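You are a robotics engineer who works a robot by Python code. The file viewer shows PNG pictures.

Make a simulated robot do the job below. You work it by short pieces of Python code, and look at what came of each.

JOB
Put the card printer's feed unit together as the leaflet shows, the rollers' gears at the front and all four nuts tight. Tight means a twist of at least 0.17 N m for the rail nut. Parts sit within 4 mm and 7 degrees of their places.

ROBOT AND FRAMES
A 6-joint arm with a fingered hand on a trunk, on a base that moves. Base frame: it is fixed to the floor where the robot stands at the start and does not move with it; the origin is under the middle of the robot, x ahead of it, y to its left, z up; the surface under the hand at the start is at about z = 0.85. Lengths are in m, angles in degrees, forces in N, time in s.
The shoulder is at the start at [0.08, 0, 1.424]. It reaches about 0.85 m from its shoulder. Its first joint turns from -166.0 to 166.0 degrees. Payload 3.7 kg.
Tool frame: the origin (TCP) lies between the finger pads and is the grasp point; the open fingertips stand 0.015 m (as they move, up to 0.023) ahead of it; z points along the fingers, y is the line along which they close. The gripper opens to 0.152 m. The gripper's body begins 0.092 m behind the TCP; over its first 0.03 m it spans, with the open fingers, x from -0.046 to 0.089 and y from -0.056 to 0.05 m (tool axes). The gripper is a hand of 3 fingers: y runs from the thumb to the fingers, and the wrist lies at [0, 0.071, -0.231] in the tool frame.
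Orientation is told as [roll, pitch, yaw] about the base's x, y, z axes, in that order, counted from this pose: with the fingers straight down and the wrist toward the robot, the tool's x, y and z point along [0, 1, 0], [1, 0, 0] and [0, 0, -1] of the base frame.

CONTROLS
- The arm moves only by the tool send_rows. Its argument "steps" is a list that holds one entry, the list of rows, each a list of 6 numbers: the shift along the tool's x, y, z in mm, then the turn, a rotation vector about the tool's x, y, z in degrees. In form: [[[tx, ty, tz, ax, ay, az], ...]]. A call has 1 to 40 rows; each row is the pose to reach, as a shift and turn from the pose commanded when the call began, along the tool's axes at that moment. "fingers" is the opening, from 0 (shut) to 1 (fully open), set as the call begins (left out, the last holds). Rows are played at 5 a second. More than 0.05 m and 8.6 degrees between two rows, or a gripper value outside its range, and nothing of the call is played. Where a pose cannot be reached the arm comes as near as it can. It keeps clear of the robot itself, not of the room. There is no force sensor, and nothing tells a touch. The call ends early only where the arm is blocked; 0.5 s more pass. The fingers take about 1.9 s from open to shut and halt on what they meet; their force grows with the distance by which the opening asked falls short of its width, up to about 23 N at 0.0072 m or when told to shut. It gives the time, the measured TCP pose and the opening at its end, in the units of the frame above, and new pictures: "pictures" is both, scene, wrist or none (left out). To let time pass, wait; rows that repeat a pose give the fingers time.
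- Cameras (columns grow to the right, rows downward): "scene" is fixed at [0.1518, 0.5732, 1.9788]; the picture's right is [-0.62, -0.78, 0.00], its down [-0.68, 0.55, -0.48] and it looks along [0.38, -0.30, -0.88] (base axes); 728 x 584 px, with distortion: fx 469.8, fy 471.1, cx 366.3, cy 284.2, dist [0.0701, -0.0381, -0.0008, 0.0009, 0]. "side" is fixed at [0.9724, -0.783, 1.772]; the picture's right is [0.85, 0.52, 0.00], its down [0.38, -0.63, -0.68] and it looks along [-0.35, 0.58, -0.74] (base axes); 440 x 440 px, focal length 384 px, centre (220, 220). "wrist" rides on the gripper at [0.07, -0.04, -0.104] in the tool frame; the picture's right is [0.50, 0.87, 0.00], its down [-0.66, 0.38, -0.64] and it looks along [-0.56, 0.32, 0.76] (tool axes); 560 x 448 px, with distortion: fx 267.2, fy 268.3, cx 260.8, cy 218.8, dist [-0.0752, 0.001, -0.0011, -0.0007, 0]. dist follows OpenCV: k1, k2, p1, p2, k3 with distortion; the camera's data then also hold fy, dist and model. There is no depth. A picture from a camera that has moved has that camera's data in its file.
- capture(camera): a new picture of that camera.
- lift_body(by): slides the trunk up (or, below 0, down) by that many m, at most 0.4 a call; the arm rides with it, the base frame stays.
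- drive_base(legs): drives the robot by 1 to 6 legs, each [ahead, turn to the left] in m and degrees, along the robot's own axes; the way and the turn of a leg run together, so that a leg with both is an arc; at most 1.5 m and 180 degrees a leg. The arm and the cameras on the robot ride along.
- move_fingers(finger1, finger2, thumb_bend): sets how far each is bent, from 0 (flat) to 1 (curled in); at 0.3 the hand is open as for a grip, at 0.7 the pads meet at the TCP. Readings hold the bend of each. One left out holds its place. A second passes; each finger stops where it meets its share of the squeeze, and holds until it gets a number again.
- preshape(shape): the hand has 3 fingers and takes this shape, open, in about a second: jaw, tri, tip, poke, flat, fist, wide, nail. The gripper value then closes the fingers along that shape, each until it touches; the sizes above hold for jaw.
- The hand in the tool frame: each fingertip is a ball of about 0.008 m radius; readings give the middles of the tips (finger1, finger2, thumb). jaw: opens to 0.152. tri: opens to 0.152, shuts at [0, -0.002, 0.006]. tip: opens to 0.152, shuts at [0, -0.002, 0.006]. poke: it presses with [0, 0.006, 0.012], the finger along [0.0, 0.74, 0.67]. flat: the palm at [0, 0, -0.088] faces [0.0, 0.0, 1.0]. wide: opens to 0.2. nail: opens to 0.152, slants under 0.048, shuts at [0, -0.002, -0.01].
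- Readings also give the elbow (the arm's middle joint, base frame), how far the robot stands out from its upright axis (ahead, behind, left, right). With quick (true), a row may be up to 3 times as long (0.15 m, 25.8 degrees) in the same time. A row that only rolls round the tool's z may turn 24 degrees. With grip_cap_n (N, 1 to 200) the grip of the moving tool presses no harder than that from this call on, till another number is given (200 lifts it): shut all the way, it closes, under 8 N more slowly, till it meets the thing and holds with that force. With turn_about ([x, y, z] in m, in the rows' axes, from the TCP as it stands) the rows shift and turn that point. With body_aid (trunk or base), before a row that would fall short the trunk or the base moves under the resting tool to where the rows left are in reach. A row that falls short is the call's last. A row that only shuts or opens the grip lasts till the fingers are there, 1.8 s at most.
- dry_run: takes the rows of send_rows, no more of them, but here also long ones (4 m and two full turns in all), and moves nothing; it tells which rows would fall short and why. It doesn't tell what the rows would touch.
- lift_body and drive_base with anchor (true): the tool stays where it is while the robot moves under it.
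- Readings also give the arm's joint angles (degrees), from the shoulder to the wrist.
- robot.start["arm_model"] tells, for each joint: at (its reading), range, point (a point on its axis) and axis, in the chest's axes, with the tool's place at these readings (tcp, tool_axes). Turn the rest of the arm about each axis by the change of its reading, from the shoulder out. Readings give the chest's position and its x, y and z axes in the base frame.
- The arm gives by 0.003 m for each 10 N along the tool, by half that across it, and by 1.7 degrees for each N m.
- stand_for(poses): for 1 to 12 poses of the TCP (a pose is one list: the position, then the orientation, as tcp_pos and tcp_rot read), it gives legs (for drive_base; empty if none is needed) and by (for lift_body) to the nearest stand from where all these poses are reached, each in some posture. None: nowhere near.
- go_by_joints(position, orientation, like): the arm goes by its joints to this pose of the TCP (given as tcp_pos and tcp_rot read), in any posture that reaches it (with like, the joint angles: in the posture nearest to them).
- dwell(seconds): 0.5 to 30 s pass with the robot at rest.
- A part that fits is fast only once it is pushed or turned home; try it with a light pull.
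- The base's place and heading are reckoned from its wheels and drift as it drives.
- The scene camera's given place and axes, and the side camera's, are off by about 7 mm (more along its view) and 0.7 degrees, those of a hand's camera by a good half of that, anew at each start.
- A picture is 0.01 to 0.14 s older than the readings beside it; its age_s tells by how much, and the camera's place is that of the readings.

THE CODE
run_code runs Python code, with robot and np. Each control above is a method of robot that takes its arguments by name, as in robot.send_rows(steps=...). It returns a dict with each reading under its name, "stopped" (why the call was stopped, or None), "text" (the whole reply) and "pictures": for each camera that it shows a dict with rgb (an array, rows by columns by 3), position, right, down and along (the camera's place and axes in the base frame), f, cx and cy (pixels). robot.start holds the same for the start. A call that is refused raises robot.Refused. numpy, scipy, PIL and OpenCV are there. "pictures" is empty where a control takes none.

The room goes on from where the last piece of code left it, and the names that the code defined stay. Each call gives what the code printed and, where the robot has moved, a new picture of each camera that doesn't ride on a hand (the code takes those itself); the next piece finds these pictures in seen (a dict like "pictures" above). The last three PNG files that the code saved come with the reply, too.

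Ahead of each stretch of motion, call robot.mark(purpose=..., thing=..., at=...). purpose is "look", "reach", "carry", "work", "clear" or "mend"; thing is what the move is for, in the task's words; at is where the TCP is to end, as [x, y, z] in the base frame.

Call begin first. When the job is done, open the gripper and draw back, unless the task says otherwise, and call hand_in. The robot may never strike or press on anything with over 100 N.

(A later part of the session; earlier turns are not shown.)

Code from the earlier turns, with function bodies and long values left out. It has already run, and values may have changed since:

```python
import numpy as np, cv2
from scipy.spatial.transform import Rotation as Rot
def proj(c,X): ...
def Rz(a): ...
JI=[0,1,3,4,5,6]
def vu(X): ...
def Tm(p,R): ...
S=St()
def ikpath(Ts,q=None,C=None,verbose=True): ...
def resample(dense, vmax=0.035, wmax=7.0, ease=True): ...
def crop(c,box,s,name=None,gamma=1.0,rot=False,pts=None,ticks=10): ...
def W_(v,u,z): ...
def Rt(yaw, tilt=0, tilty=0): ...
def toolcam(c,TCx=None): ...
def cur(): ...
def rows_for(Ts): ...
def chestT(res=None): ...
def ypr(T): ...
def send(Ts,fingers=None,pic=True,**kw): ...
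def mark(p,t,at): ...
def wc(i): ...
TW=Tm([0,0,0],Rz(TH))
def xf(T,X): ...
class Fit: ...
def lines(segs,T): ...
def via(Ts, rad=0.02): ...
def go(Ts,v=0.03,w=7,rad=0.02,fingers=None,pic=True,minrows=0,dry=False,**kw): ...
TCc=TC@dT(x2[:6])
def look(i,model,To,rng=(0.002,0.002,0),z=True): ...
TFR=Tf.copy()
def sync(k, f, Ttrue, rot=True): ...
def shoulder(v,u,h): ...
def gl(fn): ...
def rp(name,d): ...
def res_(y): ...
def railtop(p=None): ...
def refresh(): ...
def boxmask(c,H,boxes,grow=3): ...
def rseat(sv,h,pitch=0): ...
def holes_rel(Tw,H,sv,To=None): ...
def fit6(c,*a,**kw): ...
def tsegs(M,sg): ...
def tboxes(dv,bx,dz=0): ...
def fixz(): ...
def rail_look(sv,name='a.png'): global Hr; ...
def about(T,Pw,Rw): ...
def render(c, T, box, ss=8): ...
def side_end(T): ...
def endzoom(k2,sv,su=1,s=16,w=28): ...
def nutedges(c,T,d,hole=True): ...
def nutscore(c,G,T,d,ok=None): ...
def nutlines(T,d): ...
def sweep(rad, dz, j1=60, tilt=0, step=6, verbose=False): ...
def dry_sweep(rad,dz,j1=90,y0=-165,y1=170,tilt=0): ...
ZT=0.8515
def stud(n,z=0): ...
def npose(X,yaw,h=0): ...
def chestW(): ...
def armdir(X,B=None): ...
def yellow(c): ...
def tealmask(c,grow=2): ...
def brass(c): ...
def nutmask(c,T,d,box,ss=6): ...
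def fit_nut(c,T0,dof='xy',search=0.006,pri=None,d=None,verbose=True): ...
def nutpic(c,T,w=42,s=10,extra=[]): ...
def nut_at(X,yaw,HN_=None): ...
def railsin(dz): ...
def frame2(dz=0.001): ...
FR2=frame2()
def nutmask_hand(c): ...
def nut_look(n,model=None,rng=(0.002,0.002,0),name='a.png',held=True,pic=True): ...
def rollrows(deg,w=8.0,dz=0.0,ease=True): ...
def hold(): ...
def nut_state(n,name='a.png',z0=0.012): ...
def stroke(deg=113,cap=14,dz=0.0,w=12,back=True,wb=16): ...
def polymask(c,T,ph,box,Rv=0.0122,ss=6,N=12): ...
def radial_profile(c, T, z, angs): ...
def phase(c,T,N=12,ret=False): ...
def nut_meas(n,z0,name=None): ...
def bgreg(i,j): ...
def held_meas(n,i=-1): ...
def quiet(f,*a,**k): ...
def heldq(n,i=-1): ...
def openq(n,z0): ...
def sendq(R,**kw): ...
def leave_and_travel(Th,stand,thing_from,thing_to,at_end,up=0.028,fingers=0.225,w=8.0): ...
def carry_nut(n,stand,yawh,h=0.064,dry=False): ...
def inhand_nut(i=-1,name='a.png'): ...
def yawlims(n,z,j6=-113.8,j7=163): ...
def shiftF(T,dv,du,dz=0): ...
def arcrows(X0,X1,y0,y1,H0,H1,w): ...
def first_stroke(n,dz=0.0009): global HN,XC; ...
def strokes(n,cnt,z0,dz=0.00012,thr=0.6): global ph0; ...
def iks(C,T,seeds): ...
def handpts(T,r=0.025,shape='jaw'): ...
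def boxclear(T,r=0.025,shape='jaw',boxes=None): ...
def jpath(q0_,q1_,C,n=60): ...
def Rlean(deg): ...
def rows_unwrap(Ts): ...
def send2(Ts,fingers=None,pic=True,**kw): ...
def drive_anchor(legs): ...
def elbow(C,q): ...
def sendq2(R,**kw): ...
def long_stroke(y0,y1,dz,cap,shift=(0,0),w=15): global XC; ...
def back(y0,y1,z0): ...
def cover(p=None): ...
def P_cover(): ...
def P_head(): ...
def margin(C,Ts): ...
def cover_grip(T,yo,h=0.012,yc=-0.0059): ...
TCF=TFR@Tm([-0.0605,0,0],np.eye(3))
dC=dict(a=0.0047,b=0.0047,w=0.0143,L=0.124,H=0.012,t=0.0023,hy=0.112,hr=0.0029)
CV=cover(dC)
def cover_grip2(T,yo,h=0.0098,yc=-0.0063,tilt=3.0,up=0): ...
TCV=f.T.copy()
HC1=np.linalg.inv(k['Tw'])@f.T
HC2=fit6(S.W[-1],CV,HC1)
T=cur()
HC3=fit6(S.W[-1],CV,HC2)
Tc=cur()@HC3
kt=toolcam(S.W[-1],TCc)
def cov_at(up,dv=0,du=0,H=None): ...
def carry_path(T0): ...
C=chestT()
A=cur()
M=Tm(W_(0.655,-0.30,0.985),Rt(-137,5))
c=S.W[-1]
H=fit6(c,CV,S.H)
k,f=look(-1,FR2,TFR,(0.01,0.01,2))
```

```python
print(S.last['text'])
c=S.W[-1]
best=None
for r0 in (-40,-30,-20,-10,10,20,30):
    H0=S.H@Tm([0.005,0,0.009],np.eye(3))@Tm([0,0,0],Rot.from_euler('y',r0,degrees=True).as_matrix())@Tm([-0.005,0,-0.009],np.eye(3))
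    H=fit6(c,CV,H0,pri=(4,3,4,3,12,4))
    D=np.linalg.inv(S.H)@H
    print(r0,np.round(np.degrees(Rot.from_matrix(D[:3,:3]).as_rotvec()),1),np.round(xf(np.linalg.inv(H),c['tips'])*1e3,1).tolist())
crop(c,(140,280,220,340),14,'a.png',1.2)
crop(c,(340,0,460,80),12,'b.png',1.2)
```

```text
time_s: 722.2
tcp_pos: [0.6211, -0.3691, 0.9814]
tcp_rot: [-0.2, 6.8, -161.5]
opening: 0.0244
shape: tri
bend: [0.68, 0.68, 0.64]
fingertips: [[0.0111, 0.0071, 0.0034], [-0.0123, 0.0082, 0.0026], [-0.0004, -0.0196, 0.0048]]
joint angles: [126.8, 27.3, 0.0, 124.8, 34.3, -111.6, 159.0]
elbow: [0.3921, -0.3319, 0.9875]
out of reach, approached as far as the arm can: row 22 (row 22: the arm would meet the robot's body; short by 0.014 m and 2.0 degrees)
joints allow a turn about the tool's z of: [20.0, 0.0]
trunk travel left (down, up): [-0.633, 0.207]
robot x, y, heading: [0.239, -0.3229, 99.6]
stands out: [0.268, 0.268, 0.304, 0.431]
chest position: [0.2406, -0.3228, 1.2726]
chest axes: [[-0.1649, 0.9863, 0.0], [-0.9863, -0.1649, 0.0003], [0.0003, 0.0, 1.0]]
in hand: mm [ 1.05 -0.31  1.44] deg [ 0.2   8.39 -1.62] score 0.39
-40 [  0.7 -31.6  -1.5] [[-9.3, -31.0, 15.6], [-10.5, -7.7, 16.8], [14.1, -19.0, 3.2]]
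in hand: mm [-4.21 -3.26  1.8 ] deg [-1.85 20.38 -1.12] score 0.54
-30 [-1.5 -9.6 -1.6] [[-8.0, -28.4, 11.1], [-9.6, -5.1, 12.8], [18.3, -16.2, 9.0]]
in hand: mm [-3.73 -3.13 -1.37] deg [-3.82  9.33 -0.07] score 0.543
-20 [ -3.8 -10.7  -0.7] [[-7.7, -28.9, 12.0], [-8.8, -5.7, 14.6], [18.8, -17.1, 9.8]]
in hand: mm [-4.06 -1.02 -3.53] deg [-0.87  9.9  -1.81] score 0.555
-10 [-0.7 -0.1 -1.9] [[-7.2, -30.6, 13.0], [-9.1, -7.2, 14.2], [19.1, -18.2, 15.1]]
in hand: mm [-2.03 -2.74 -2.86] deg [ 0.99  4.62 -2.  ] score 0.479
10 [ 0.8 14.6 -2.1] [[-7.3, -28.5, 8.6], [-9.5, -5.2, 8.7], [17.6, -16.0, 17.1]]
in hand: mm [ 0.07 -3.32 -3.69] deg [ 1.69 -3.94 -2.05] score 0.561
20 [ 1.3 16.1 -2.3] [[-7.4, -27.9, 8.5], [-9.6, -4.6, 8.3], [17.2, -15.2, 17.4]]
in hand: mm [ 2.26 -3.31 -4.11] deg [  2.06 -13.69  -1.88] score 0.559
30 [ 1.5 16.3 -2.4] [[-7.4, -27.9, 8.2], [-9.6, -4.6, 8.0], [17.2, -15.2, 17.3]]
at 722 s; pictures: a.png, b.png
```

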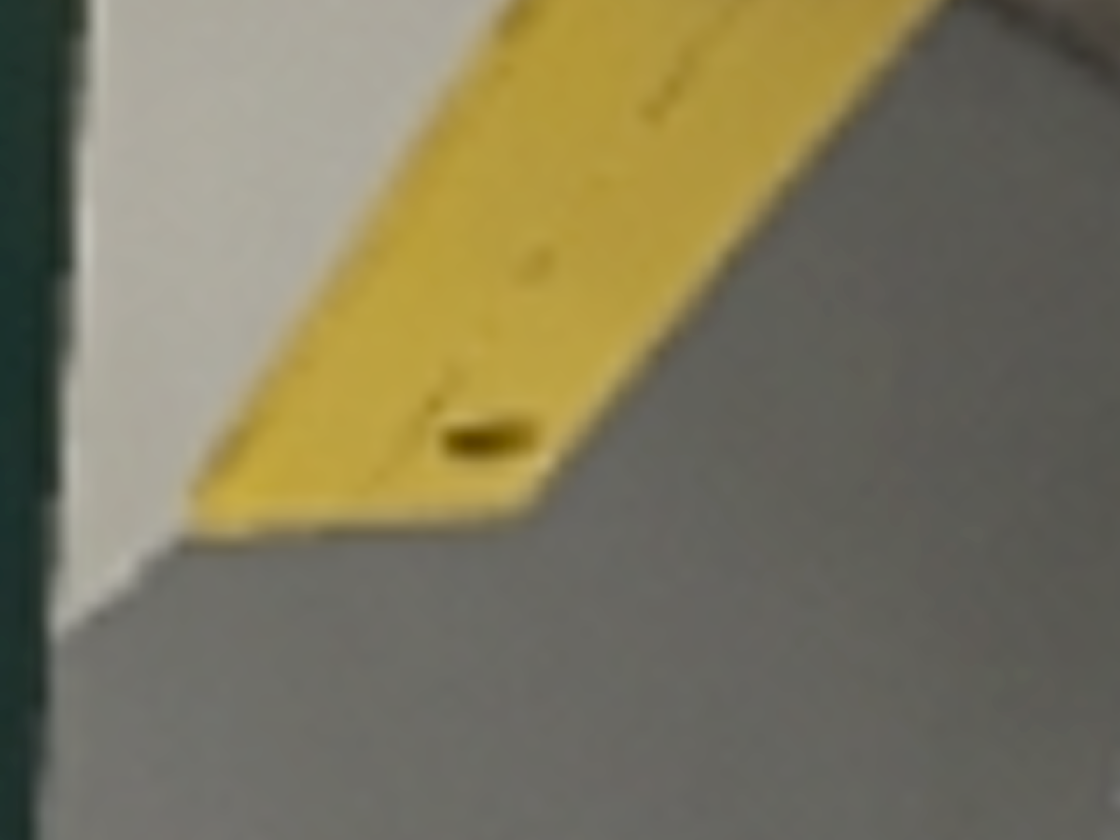

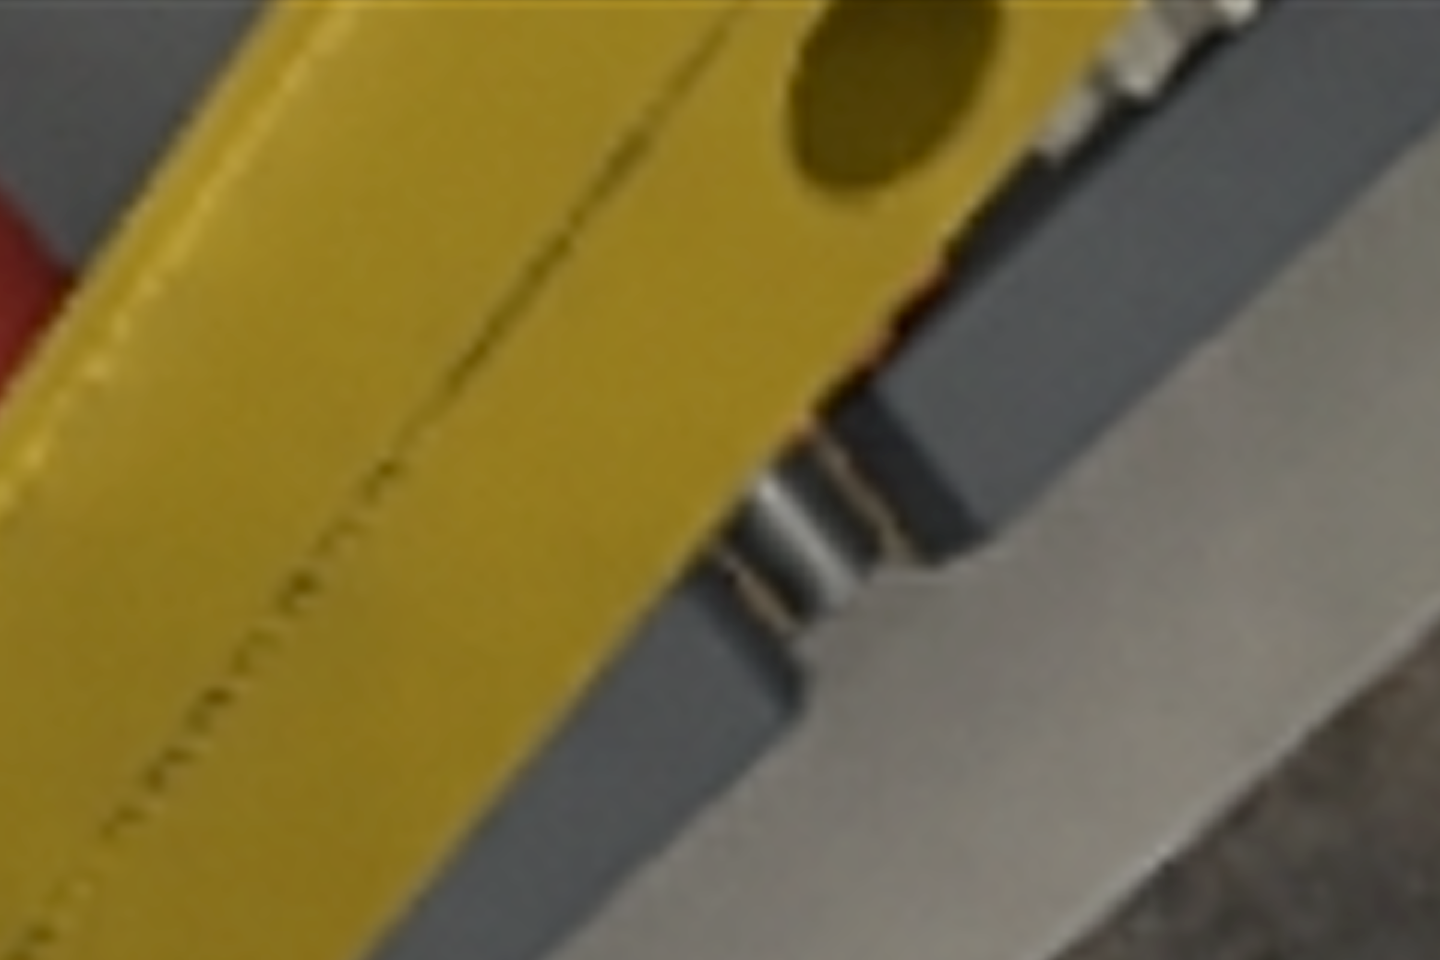

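```python
from scipy.optimize import least_squares
from scipy.ndimage import map_coordinates
c=S.W[-1]; kt=toolcam(c,TCc)
rgb=c['rgb'].astype(float)
Y=(rgb[...,0]+rgb[...,1])/2-rgb[...,2]
Y=Y/np.maximum((rgb[...,0]+rgb[...,1])/2,20)
def yedge(p,n,L=5):
    ts=np.linspace(-L,L,81); P=np.array(p)[None]+ts[:,None]*np.array(n)[None]
    v=map_coordinates(Y,[P[:,1],P[:,0]],order=1); a,b=v[:10].mean(),v[-10:].mean()
    if a-b<0.25: return None
    i=np.argmax(v<(a+b)/2); return P[i]
def edgepts(p0,p1,n,out):
    p0,p1=np.array(p0,float)/3,np.array(p1,float)/3; d=(p1-p0)/np.linalg.norm(p1-p0); nn=np.array([-d[1],d[0]]); nn*=np.sign(nn@np.array(out))
    return [q for q in (yedge(p0+(p1-p0)*t,nn) for t in np.linspace(0,1,n)) if q is not None]
EL=edgepts((1075,20),(760,490),14,(-1,-1))+edgepts((610,705),(480,925),8,(-1,-1))
ER=edgepts((1270,35),(930,460),14,(1,1))+edgepts((680,770),(550,935),8,(1,1))
EE=edgepts((475,953),(525,951),5,(0,1))
def dline(P,a,b):
    uv=proj(kt,np.linspace(a,b,120)); out=[]
    for p in P:
        i=np.clip(np.argmin(np.linalg.norm(uv-p,axis=1)),1,118); d=uv[i+1]-uv[i-1]; d/=np.linalg.norm(d); out.append(np.cross(d,p-uv[i]))
    return out
HF=np.array([140+488/14,280+438/14]); HN=np.array([340+895/12,75/12])
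def Hof(y): return S.H@Tm(np.array([0.005,0,0.009])+y[:3]*1e-3,Rot.from_rotvec(np.radians(y[3:6])).as_matrix())@Tm([-0.005,0,-0.009],np.eye(3))
def res(y):
    H=Hof(y); X=lambda *p:xf(H,np.array(p,float))
    r=dline(EL,X(dC['w'],-.124,.0097),X(dC['w'],.124,.0097))+dline(ER,X(-.0047,-.124,.012),X(-.0047,.124,.012))+dline(EE,X(-.0047,.124,.012),X(.0143,.124,.012))
    r+=list(2*(proj(kt,X(0,.112,.012))-HF))+list(1*(proj(kt,X(0,-.112,.012))-HN))
    return np.array(r)
r=least_squares(res,np.array([0,0,0,0,-25,0.])); print(np.round(r.x,2),np.round(r.fun,1))
H=Hof(r.x); print('tips in cover',np.round(xf(np.linalg.inv(H),c['tips'])*1e3,1).tolist())
crop(kt,(120,0,460,340),4.5,'a.png',1.3,pts=lines(CV[0],H))
```

```text
[  0.73  -0.44   7.46  -4.88 -26.83   0.44] [-0.6 -0.3  0.3  0.2  0.1  0.4  0.7  0.   0.2 -0.2 -0.3 -0.5 -0.3 -0.2 -0.1 -0.1  0.  -0.2  0.2  1.2 -1.7 -0.7 -0.5  0.   0.2  0.1  0.3  0.1  0.1  0.3 -0.4
  0.7  0.2 -0.1  0.2 -0.1 -0.5 -0.5 -0.3 -0.5 -0.5 -0.3 -0.3 -0.2 -0.4  0.1  1.   1.3  0.4  0.3]
tips in cover [[-13.4, -30.1, 6.5], [-13.4, -6.9, 9.7], [11.6, -18.5, -2.8]]
at 722 s; pictures: a.png
```

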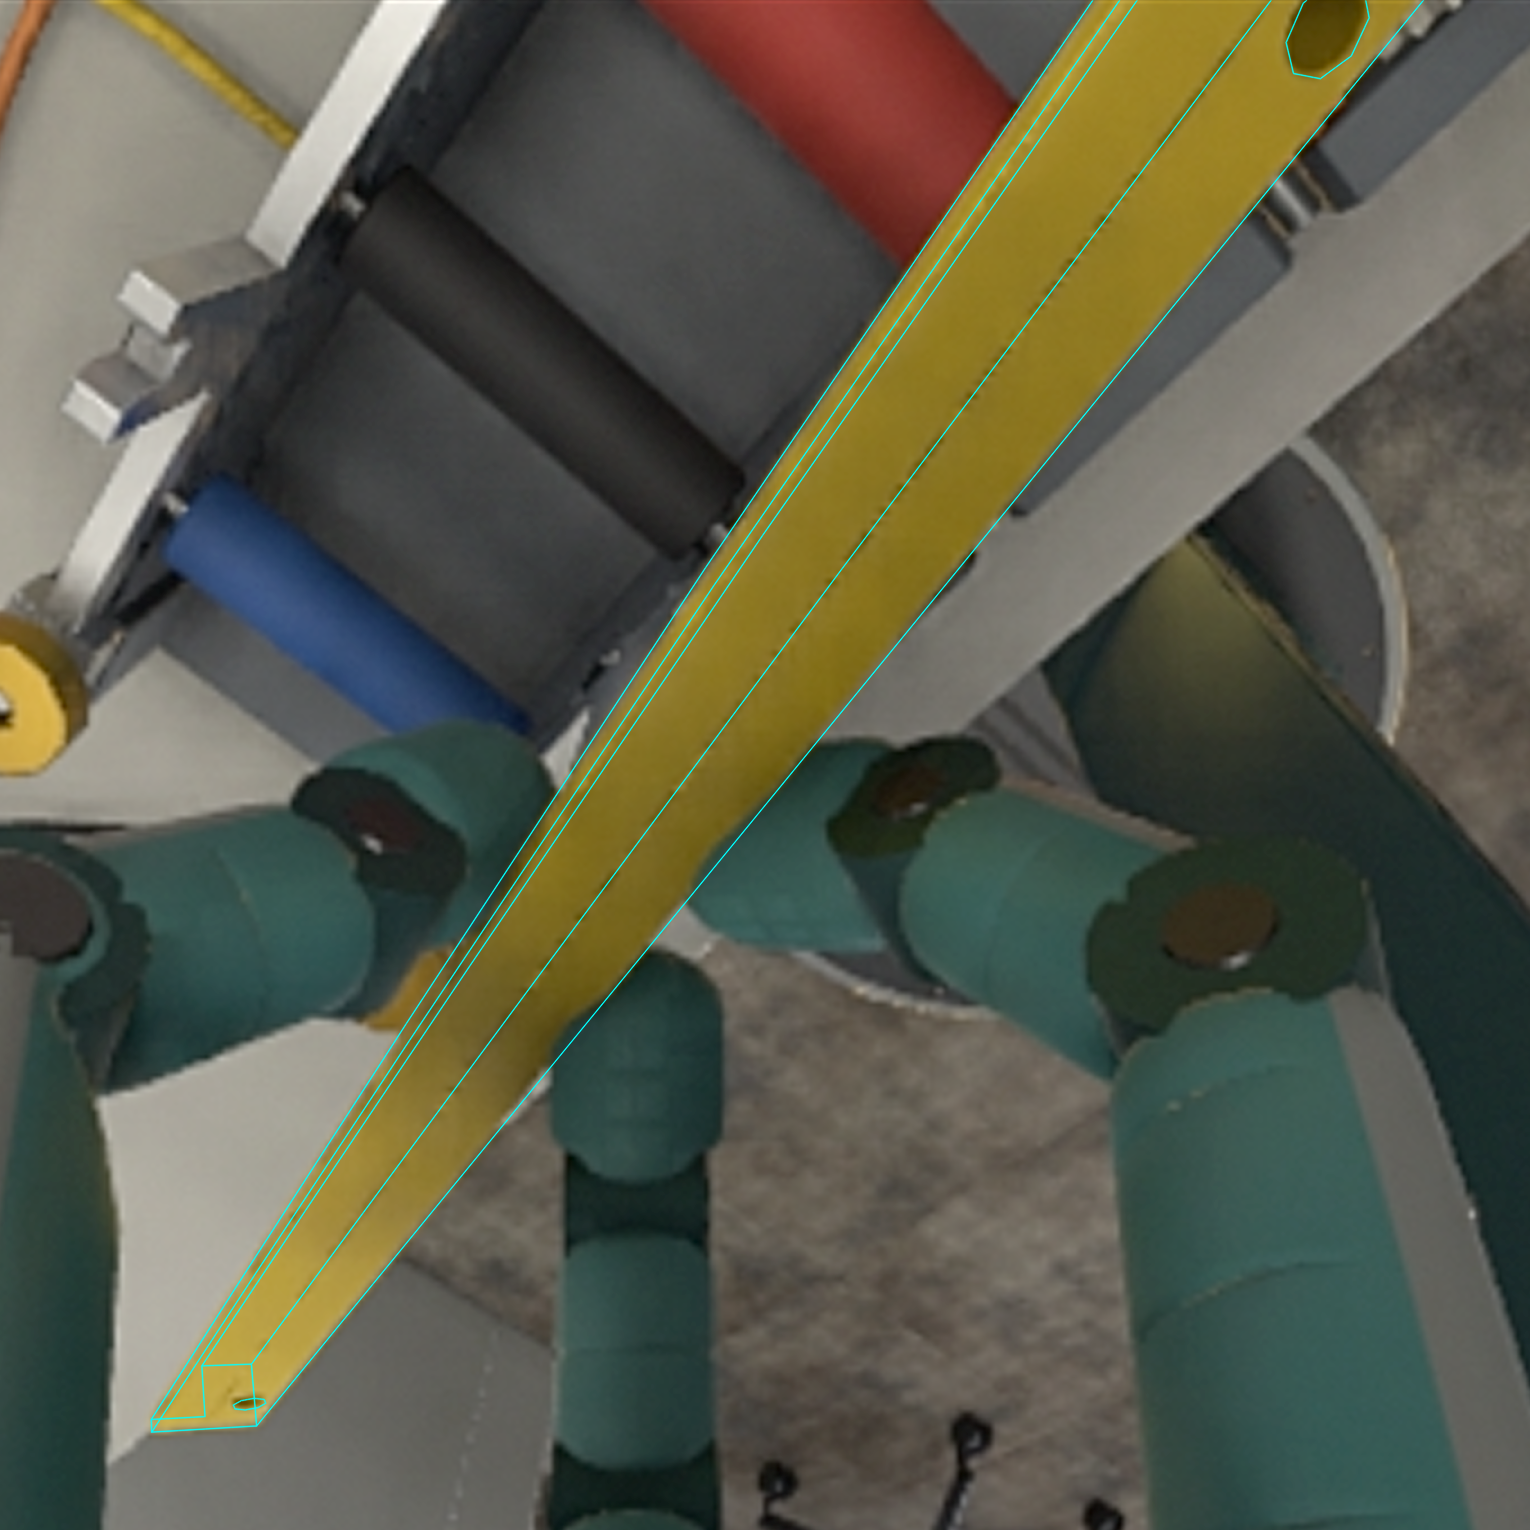

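```python
S.Hroll=H.copy()
def covfit(i,H0,free=(0,1,2,3,4,5),show=None,pri=None):
    c=S.W[i]; kt=toolcam(c,TCc); rgb=c['rgb'].astype(float); m=(rgb[...,0]+rgb[...,1])/2
    Yc=(m-rgb[...,2])/np.maximum(m,20); gray=rgb.mean(2)
    def Hof(y): return H0@Tm(np.array([0.005,0,0.011])+y[:3]*1e-3,Rot.from_rotvec(np.radians(y[3:6])).as_matrix())@Tm([-0.005,0,-0.011],np.eye(3))
    y=np.zeros(6); ys=np.r_[np.linspace(-0.115,-0.05,16),np.linspace(0.03,0.118,14)]
    for it in range(3):
        H=Hof(y); obs=[]
        cam=xf(np.linalg.inv(H),kt['position']); zl=0.0097 if cam[0]>0.0143 else 0.012
        def probe(X,D,N,kind,L=4):
            p=proj(kt,xf(H,X)); d=proj(kt,xf(H,X+D*1e-3))-p; d/=np.linalg.norm(d); n=np.array([-d[1],d[0]]); n*=np.sign(n@(proj(kt,xf(H,X+N*1e-3))-p))
            if not(6<p[0]<553 and 6<p[1]<441): return
            ts=np.linspace(-L,L,81); P=p[None]+ts[:,None]*n[None]
            if kind=='e':
                # blue channel deficit, linear in coverage
                v=map_coordinates(m-rgb[...,2],[P[:,1],P[:,0]],order=1); a,b=v[:12].mean(),v[-12:].mean()
                if a-b<35 or b>30: return
                t=-L+np.clip((v-b)/(a-b),0,1).mean()*2*L
            else:
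                v=map_coordinates(gray,[P[:,1],P[:,0]],order=1); v=v-np.linspace(v[:8].mean(),v[-8:].mean(),81)
                if v.min()>-6: return
                w=np.clip(-v+v.min()*0.4,0,None); t=(w*ts).sum()/w.sum()
            obs.append((X,p+t*n,n,1.0))
        ex,ey=np.eye(3)[0],np.eye(3)[1]
        for yy in ys:
            probe(np.array([0.0143,yy,zl]),ey,ex,'e'); probe(np.array([-0.0047,yy,0.012]),ey,-ex,'e'); probe(np.array([0.0047,yy,0.012]),ey,ex,'s',2.5)
        for xx in np.linspace(-0.001,0.011,5): probe(np.array([xx,0.124,0.012]),ex,ey,'e',2.5)
        # holes
        p=proj(kt,xf(H,[0,0.112,0.012])); x0,y0=np.round(p).astype(int); sub=gray[y0-3:y0+4,x0-5:x0+6]; w=np.clip(np.percentile(sub,70)*0.85-sub,0,None)
        if w.sum()>20:
            yy_,xx_=np.mgrid[y0-3:y0+4,x0-5:x0+6]; q=np.array([(w*xx_).sum(),(w*yy_).sum()])/w.sum()
            obs+=[(np.array([0,0.112,0.012]),q,np.array([1.,0]),2),(np.array([0,0.112,0.012]),q,np.array([0,1.]),2)]
        for a in np.radians(np.arange(0,360,20)):
            N=np.array([np.cos(a),np.sin(a),0]); X=np.array([0,-0.112,0.012])+N*dC['hr']; p=proj(kt,xf(H,X))
            n=proj(kt,xf(H,X+N*1e-4))-p; n/=np.linalg.norm(n)
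            if p[1]<3.5: continue
            ts=np.linspace(-2.5,2.5,51); P=p[None]+ts[:,None]*n[None]; v=map_coordinates(m,[P[:,1],P[:,0]],order=1); a_,b_=v[:6].mean(),v[-6:].mean()
            if b_-a_>25: obs.append((X,p+(-2.5+5*np.clip((b_-v)/(b_-a_),0,1).mean())*n,n,1.0))
        XX=np.array([o[0] for o in obs]); QQ=np.array([o[1] for o in obs]); NN=np.array([o[2] for o in obs]); WW=np.array([o[3] for o in obs])
        fr=list(free)
        def res(z):
            yy=np.zeros(6); yy[fr]=z; r=((proj(kt,xf(Hof(yy),XX))-QQ)*NN).sum(1)*WW
            return r if pri is None else np.r_[r,0.3*yy/np.array(pri)]
        r=least_squares(res,y[fr],loss='soft_l1',f_scale=0.3); y[fr]=r.x
    H=Hof(y); sd_=np.sqrt(np.diag(np.linalg.inv(r.jac.T@r.jac)))*np.sqrt(np.mean(r.fun**2))
    t=xf(np.linalg.inv(H),c['tips'])*1e3
    print(i,'d',np.round(y,2),'sd',np.round(sd_,2),'rms %.2f n %d'%(np.sqrt(np.mean(r.fun**2)),len(obs)),'tips',np.round(t,1).tolist())
    if show: crop(kt,(120,0,460,340),4.5,show,1.3,pts=lines(CV[0],H))
    return H
for i,T0 in ((244,None),(245,None)):
    k=wc(i); To=Tm([0.73773677,0.02243377,0.8511],np.array([[-0.13727701,-0.9905327,0],[0.9905327,-0.13727701,0],[0,0,1]]))
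    f=Fit([k],CV[0],CV[1],To).run((0.003,0.003,1),True)
    H0=np.linalg.inv(k['Tw'])@f.T
    covfit(i,H0); covfit(i,H0,free=(0,1,2,5))
k=wc(248); H0=np.linalg.inv(k['Tw'])@TCV; covfit(248,H0); covfit(248,H0,free=(0,1,2,5))
covfit(249,HC2); covfit(250,HC3); Hr=covfit(251,S.Hroll,show='a.png')
```

```text
fit 0.517 median 0.202 dv,du mm [-0.4 -0.2] yaw 0.01 dz [0.3] n [314]
244 d [-0.52 -0.21 -2.24  0.17 24.5  -0.09] sd [0.05 0.09 0.17 0.13 1.07 0.02] rms 0.22 n 102 tips [[-16.1, -47.4, 6.6], [-16.1, 7.9, 6.0], [27.6, -20.7, 26.0]]
244 d [ 0.07 -0.14 -0.19  0.    0.   -0.05] sd [0.1  0.09 0.21 0.04] rms 0.60 n 105 tips [[-16.6, -47.5, 13.5], [-16.8, 7.8, 13.1], [31.2, -20.9, 13.2]]
fit 0.513 median 0.202 dv,du mm [0.6 0.4] yaw 0.1 dz [0.9] n [209]
245 d [-0.55 -0.25 -2.51  0.15 24.08 -0.11] sd [0.05 0.09 0.17 0.13 1.12 0.02] rms 0.22 n 100 tips [[-10.9, -39.0, 5.8], [-11.3, -0.9, 6.6], [19.5, -21.1, 19.5]]
245 d [ 0.02 -0.19 -0.46  0.    0.   -0.07] sd [0.09 0.08 0.19 0.04] rms 0.60 n 104 tips [[-12.3, -39.1, 10.6], [-12.3, -1.0, 11.6], [21.1, -21.2, 10.8]]
248 d [ 0.05 -0.49 -1.12 -0.02 18.67  0.02] sd [0.05 0.12 0.2  0.18 1.83 0.02] rms 0.27 n 101 tips [[-18.8, -47.5, 12.3], [-19.2, 7.3, 13.2], [25.9, -19.1, 29.9]]
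248 d [ 0.3  -0.54  0.12  0.    0.    0.04] sd [0.07 0.08 0.2  0.04] rms 0.56 n 102 tips [[-17.4, -47.5, 18.6], [-17.5, 7.3, 19.6], [30.6, -19.1, 21.0]]
249 d [-0.15 -0.03 -1.35 -0.38 16.38 -0.  ] sd [0.03 0.09 0.16 0.13 1.28 0.01] rms 0.23 n 97 tips [[-9.2, -33.9, 4.8], [-9.5, -6.2, 5.0], [19.1, -20.0, 14.7]]
250 d [-0.13  0.11 -1.07 -0.41 15.74  0.01] sd [0.03 0.08 0.15 0.13 1.33 0.01] rms 0.23 n 97 tips [[-9.2, -33.9, 4.7], [-9.6, -6.2, 5.0], [19.1, -20.0, 14.6]]
251 d [-1.43 -0.76 -1.92  0.96  0.47 -0.81] sd [0.33 0.15 0.44 0.22 0.81 0.18] rms 0.41 n 89 tips [[-11.5, -29.6, 8.8], [-11.9, -6.4, 11.6], [13.4, -17.9, -0.6]]
at 722 s; pictures: a.png
```

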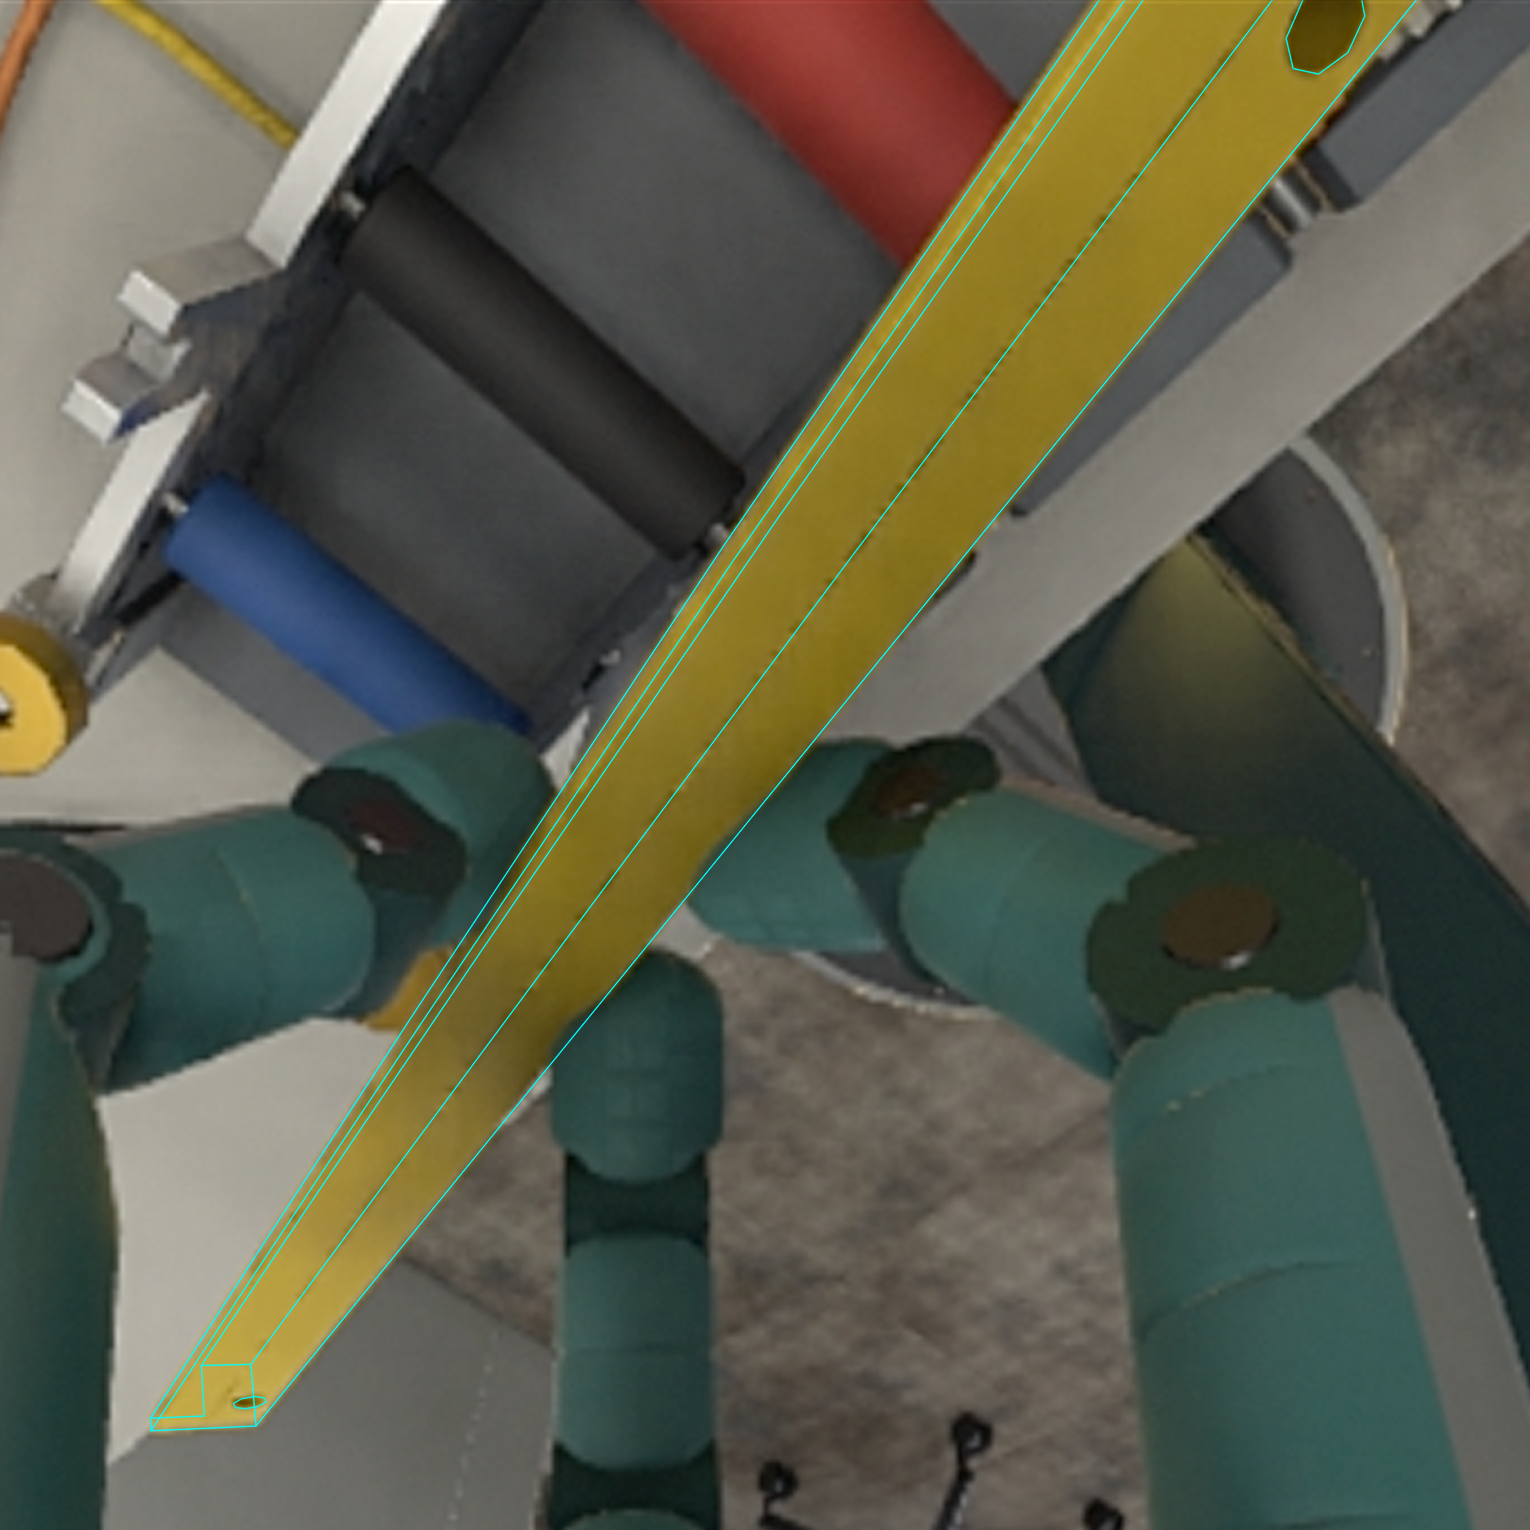

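```python
def covobs(i,H,d):
    c=S.W[i]; kt=toolcam(c,TCc); rgb=c['rgb'].astype(float); m=(rgb[...,0]+rgb[...,1])/2; gray=rgb.mean(2); obs=[]
    ys=np.r_[np.linspace(-0.115,-0.05,16),np.linspace(0.03,0.118,14)]; ex,ey=np.eye(3)[0],np.eye(3)[1]; Ht=0.012
    cam=xf(np.linalg.inv(H),kt['position']); low=cam[0]>d['w']
    def probe(fn,D,N,kind,L=4,w=1.0):
        X=np.array(fn(d)); p=proj(kt,xf(H,X)); dd=proj(kt,xf(H,X+D*1e-3))-p; dd/=np.linalg.norm(dd); n=np.array([-dd[1],dd[0]]); n*=np.sign(n@(proj(kt,xf(H,X+N*1e-3))-p))
        if not(4<p[0]<555 and 3.5<p[1]<443): return
        ts=np.linspace(-L,L,81); P=p[None]+ts[:,None]*n[None]; smp=lambda im:map_coordinates(im,[P[:,1],P[:,0]],order=1)
        if kind=='e':
            v=smp(m-rgb[...,2]); a,b=v[:12].mean(),v[-12:].mean()
            if a-b<35 or b>30: return
            t=-L+np.clip((v-b)/(a-b),0,1).mean()*2*L
        elif kind=='h':
            v=smp(m); a,b=v[:8].mean(),v[-8:].mean()
            if b-a<25: return
            t=-L+np.clip((b-v)/(b-a),0,1).mean()*2*L
        else:
            v=smp(gray); v=v-np.linspace(v[:8].mean(),v[-8:].mean(),81)
            if v.min()>-6: return
            ww=np.clip(-v+v.min()*0.4,0,None); t=(ww*ts).sum()/ww.sum()
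        obs.append((fn,p+t*n,n,w))
    for yy in ys:
        probe(lambda d,yy=yy:(d['w'],yy,Ht-d['t']*low),ey,ex,'e'); probe(lambda d,yy=yy:(-d['a'],yy,Ht),ey,-ex,'e'); probe(lambda d,yy=yy:(d['b'],yy,Ht),ey,ex,'s',2.5)
    for xx in np.linspace(-0.002,0.012,6): probe(lambda d,xx=xx:(xx,d['L'],Ht),ex,ey,'e',2.5)
    p=proj(kt,xf(H,[0,0.112,Ht])); x0,y0=np.round(p).astype(int); sub=gray[y0-3:y0+4,x0-5:x0+6]; w=np.clip(np.percentile(sub,70)*0.85-sub,0,None)
    if w.sum()>20:
        yy_,xx_=np.mgrid[y0-3:y0+4,x0-5:x0+6]; q=np.array([(w*xx_).sum(),(w*yy_).sum()])/w.sum()
        obs+=[(lambda d:(0,d['hy'],Ht),q,np.array([1.,0]),2),(lambda d:(0,d['hy'],Ht),q,np.array([0,1.]),2)]
    for a in np.radians(np.arange(0,360,20)):
        N=np.array([np.cos(a),np.sin(a),0]); probe(lambda d,N=N:np.array([0,-d['hy'],Ht])+N*d['hr'],np.array([-N[1],N[0],0]),N,'h',2.5)
    return kt,obs
def Hmod(H0,y): return H0@Tm(np.array([0.005,0,0.011])+y[:3]*1e-3,Rot.from_rotvec(np.radians(y[3:6])).as_matrix())@Tm([-0.005,0,-0.011],np.eye(3))
def covres(kt,obs,H,d):
    X=np.array([o[0](d) for o in obs],float); return ((proj(kt,xf(H,X))-np.array([o[1] for o in obs]))*np.array([o[2] for o in obs])).sum(1)*np.array([o[3] for o in obs])
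To=Tm([0.73773677,0.02243377,0.8511],np.array([[-0.13727701,-0.9905327,0],[0.9905327,-0.13727701,0],[0,0,1]]))
ids=[243,244,247,248]; H0s={}
for i in ids+[245]:
    k=wc(i); f=quiet(lambda:Fit([k],CV[0],CV[1],To if i<246 else TCV).run((0.003,0.003,1),True)); 
    if f is None: f=Fit([k],CV[0],CV[1],To if i<246 else TCV).run((0.003,0.003,1),True)
    H0s[i]=np.linalg.inv(k['Tw'])@f.T
d=dict(dC); keys=['a','b','w','L','hr']
for it in range(2):
    O={i:covobs(i,H0s[i],d) for i in ids}
    def res(z):
        dd=dict(d); dd.update({k_:d[k_]+z[j]*1e-3 for j,k_ in enumerate(keys)}); out=[]
        for n,i in enumerate(ids):
            y=np.zeros(6); y[[0,1,2,3,5]]=z[5+5*n:10+5*n]; out+=[covres(*O[i],Hmod(H0s[i],y),dd),[y[3]*3]]
        return np.concatenate(out)
    r=least_squares(res,np.zeros(5+5*len(ids)),loss='soft_l1',f_scale=0.3); z=r.x
    d.update({k_:d[k_]+z[j]*1e-3 for j,k_ in enumerate(keys)})
    for n,i in enumerate(ids):
        y=np.zeros(6); y[[0,1,2,3,5]]=z[5+5*n:10+5*n]; H0s[i]=Hmod(H0s[i],y)
    print('rms',np.sqrt(np.mean(r.fun**2)),{k_:round(d[k_]*1e3,2) for k_ in keys})
for i in ids: print(i,'top z (wc)',(wc(i)['Tw']@H0s[i])[2,3]+0.012,'tips',np.round(xf(np.linalg.inv(H0s[i]),S.W[i]['tips'])*1e3,1).tolist())
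dC2=d
def covfit(i,H,free=(0,1,2,3,4,5),d=None):
    d=d or dC2; H00=H; fr=list(free)
    for it in range(3):
        kt,obs=covobs(i,H,d)
        def res(z):
            y=np.zeros(6); y[fr]=z; return covres(kt,obs,Hmod(H,y),d)
        r=least_squares(res,np.zeros(len(fr)),loss='soft_l1',f_scale=0.3); y=np.zeros(6); y[fr]=r.x; H=Hmod(H,y)
    sd_=np.sqrt(np.diag(np.linalg.pinv(r.jac.T@r.jac)))*np.sqrt(np.mean(r.fun**2)); D=np.linalg.inv(H00)@H
    print(i,'rot',np.round(np.degrees(Rot.from_matrix(D[:3,:3]).as_rotvec()),1),'sd',np.round(sd_,2),'rms %.2f n %d'%(np.sqrt(np.mean(r.fun**2)),len(obs)),'tips',np.round(xf(np.linalg.inv(H),S.W[i]['tips'])*1e3,1).tolist())
    return H
for i in (244,245,248): covfit(i,H0s[i])
covfit(245,H0s[245],(0,1,2,3,5))
covfit(249,HC1);covfit(250,HC1);Hr=covfit(251,S.Hroll)
```

```text
rms 0.34126610723004797 {'a': np.float64(4.85), 'b': np.float64(5.06), 'w': np.float64(14.0), 'L': np.float64(123.57), 'hr': np.float64(2.92)}
rms 0.26350379822722164 {'a': np.float64(4.85), 'b': np.float64(5.1), 'w': np.float64(13.99), 'L': np.float64(123.48), 'hr': np.float64(2.93)}
243 top z (wc) 0.8631290708615718 tips [[-16.5, -47.6, 47.1], [-16.7, 7.7, 46.8], [31.3, -21.0, 46.9]]
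244 top z (wc) 0.8631778169808929 tips [[-16.7, -47.4, 13.7], [-16.9, 7.9, 13.1], [31.1, -20.7, 13.3]]
247 top z (wc) 0.8653301873715004 tips [[-10.4, -31.9, 59.1], [-10.4, -13.2, 59.3], [11.0, -21.0, 60.9]]
248 top z (wc) 0.8638356469018615 tips [[-17.6, -47.5, 18.4], [-17.6, 7.3, 19.4], [30.4, -19.1, 20.8]]
244 rot [ 0.1  0.9 -0. ] sd [0.02 0.03 0.08 0.04 0.26 0.01] rms 0.11 n 107 tips [[-16.6, -47.3, 13.7], [-16.9, 8.0, 13.0], [31.1, -20.6, 14.0]]
245 rot [ 0.2  0.1 -0.1] sd [0.06 0.07 0.2  0.1  0.66 0.04] rms 0.27 n 105 tips [[-12.3, -39.0, 10.8], [-12.4, -0.9, 11.6], [21.1, -21.0, 10.9]]
248 rot [-0.  -0.3  0. ] sd [0.05 0.07 0.19 0.1  0.68 0.03] rms 0.27 n 103 tips [[-17.5, -47.5, 18.5], [-17.6, 7.3, 19.5], [30.5, -19.1, 20.6]]
245 rot [ 0.1  0.  -0.1] sd [0.05 0.06 0.13 0.08 0.03] rms 0.27 n 105 tips [[-12.3, -39.0, 10.8], [-12.4, -0.9, 11.6], [21.1, -21.0, 10.9]]
249 rot [-0.5  0.8  0.1] sd [0.02 0.03 0.07 0.03 0.27 0.01] rms 0.12 n 102 tips [[-10.8, -33.8, 8.6], [-11.1, -6.1, 8.9], [19.2, -19.8, 8.5]]
250 rot [-0.8  0.3  0.1] sd [0.02 0.03 0.07 0.04 0.27 0.01] rms 0.12 n 102 tips [[-10.9, -33.8, 8.4], [-11.2, -6.1, 8.8], [19.1, -19.9, 8.2]]
251 rot [ 0.4 -1.  -0.3] sd [0.12 0.05 0.15 0.07 0.26 0.06] rms 0.17 n 91 tips [[-13.0, -29.8, 7.7], [-13.1, -6.6, 10.7], [11.8, -18.2, -2.2]]
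at 722 s; pictures: none, as the robot has not moved
```

```python
dC=dict(dC2); CV=cover(dC)
c=S.W[251]
p=(c['relcam'][:3,3]+c['relfk'][:3,3]+c['reltcp'][:3,3])/3-np.array([0.0004,0.0005,0.0005])
S.rel=Tm(p,Rot.from_matrix([c['relcam'][:3,:3],c['relfk'][:3,:3]]).mean().as_matrix()); c['relcmd']=S.rel.copy()
print(vu(cur()[:3,3]),ypr(cur()))
S.H=Hr.copy()
boxmask(c,S.H,CV[1])
k,f=look(251,FR2,TFR,(0.01,0.01,2))
crop(k,(0,0,560,448),3,'a.png',1.3,pts=lines(FR2[0],f.T))
def go(Ts,v=0.03,w=7,rad=0.02,fingers=None,pic=True,minrows=0,dry=False,**kw):
    R=resample(via(Ts,rad),v,w)
    while len(R)<minrows: v*=0.9;w*=0.9;R=resample(via(Ts,rad),v,w)
    qs,e=ikpath(R)
    t=robot.dry_run(steps=[rows_for(R)])['text']
    if dry or 'every row is in reach' not in t: print(len(R),'rows',t)
    if dry: return
    assert 'every row is in reach' in t
    return send(R,fingers,pic,**kw)
TCVd=Tm(W_(0.715,-0.065,ZT),TW[:3,:3]@Rz(90-3))
print(vu(TCVd[:3,3]),ypr(TCVd),ypr(TCV))
# hand pose for setting down: cover level along its length, hand tilt about -4 deg
Hd=hold=None
```

```text
[ 0.5675 -0.503   0.9808] [  -0.17    6.79 -170.87]
fit 0.552 median 0.228 dv,du mm [1.1 1.6] yaw -0.1 dz [0.5] n [231]
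[ 0.715  -0.065   0.8515] [-180.    0. -183.] [-180.      0.   -181.93]
at 722 s; pictures: a.png
```

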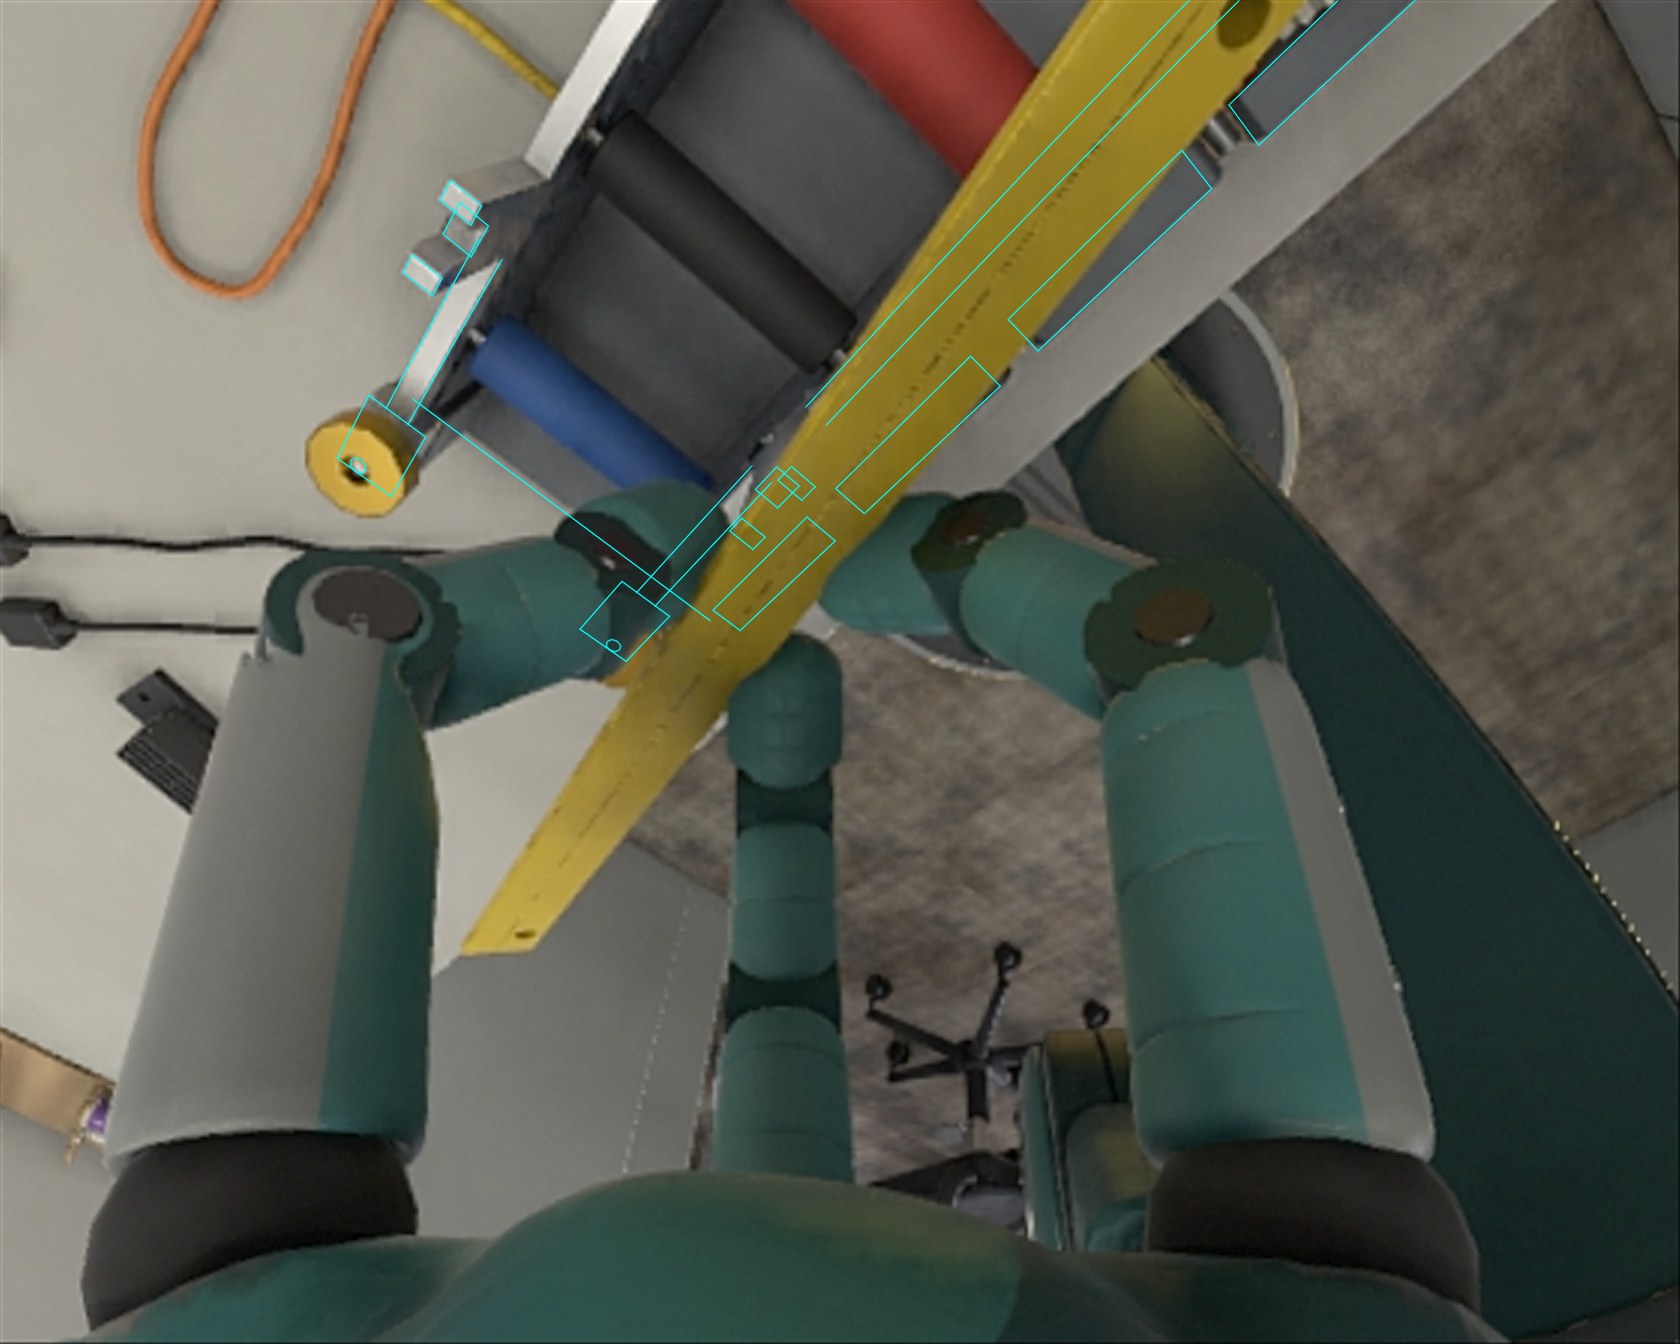

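```python
def hold(): return [cur()]
sync(k,f,TFR)
Hn=np.linalg.inv(cover_grip2(TCF,-0.018,0.010,-0.0059,1.0))@TCF
def dz_(T,dz): T=T.copy(); T[2,3]-=dz; return T
def dry(Ts,dz=0):
    Ts=[dz_(T,dz) for T in Ts]; R=resample(via(Ts,0.03),0.05,8.5,False)
    t=robot.dry_run(steps=[rows_for(R)])['text']; qs,e=ikpath(R,verbose=False); print(dz,len(R),t[:260].replace('\n',' '),np.round(qs[-1][JI]))
for dz in (0,0.02,0.04,0.06,0.09):
    M=Tm(W_(0.64,-0.50,0.98),Rt(-168,1))
    dry([M,cov_at(0.058,0.03,0.0,Hn),cov_at(0.05,0,0,Hn),cov_at(0.0,0,0,Hn)],dz)
C=chestT()
TCVd=Tm(W_(0.695,-0.078,ZT),TW[:3,:3]@Rz(90-3))
for dz in (0,0.02,0.04,0.05,0.06):
    C2=C.copy(); C2[2,3]+=dz; print(dz,margin(C2,[cover_grip2(TCVd,-0.018,0.008,-0.0059,t) for t in (-4,1)]))
```

```text
base [ 0.1964 -0.3967  0.    ] 90.16 object seen higher by mm 0.5
sync shift mm [ 0.1  0.1 -0.2] [0. 0. 0.]
0 5 would fall short: row 3, 4, 5 (row 3: the arm would meet the robot's body; short by 0.021 m and 2.0 degrees; no clear posture reaches the last pose from here; it does with the base -0.1 m ahead and 0.0 to the left; it does with the tool turned by [-12.0, 9.0,  [ 135.   26.  110.   28. -102.  150.]
0.02 5 would fall short: row 3, 4, 5 (row 3: the arm would meet the robot's body; short by 0.02 m and 2.0 degrees; no clear posture reaches the last pose from here; it does with the base -0.1 m ahead and 0.0 to the left; it does with the tool turned by [-12.0, 9.0, 0 [135.  24. 108.  27. -99. 149.]
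0.04 6 would fall short: row 4, 5, 6 (row 4: the arm would meet the robot's body; short by 0.032 m and 4.0 degrees; no clear posture reaches the last pose from here; it does with the base -0.1 m ahead and 0.0 to the left; it does with the tool turned by [-12.0, 9.0,  [135.  22. 106.  27. -96. 147.]
0.06 6 would fall short: row 4, 5, 6 (row 4: the arm would meet the robot's body; short by 0.028 m and 3.0 degrees; no clear posture reaches the last pose from here; it does with the base -0.1 m ahead and 0.0 to the left; it does with the tool turned by [-15.0, -2.0, [135.  21. 104.  27. -92. 145.]
0.09 6 would fall short: row 4, 5, 6 (row 4: the arm would meet the robot's body; short by 0.021 m and 2.0 degrees; no clear posture reaches the last pose from here; it does with the base -0.1 m ahead and 0.0 to the left; it does with the tool turned by [-15.0, -2.0, [135.  19. 100.  27. -87. 143.]
0 (np.float64(32.74110479589487), [[71, 50, 53, 33, -87, 115], [73, 47, 56, 38, -87, 114]])
0.02 (np.float64(28.909796316038346), [[71, 49, 49, 33, -84, 113], [73, 47, 52, 38, -84, 112]])
0.04 (np.float64(24.18697834419467), [[71, 49, 44, 33, -80, 111], [73, 47, 48, 39, -80, 109]])
0.05 (np.float64(21.361726894234387), [[71, 50, 41, 34, -78, 109], [73, 47, 45, 39, -78, 107]])
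0.06 (np.float64(18.0973218710488), [[71, 50, 38, 34, -76, 108], [73, 48, 42, 39, -76, 106]])
at 722 s; pictures: scene, side
```

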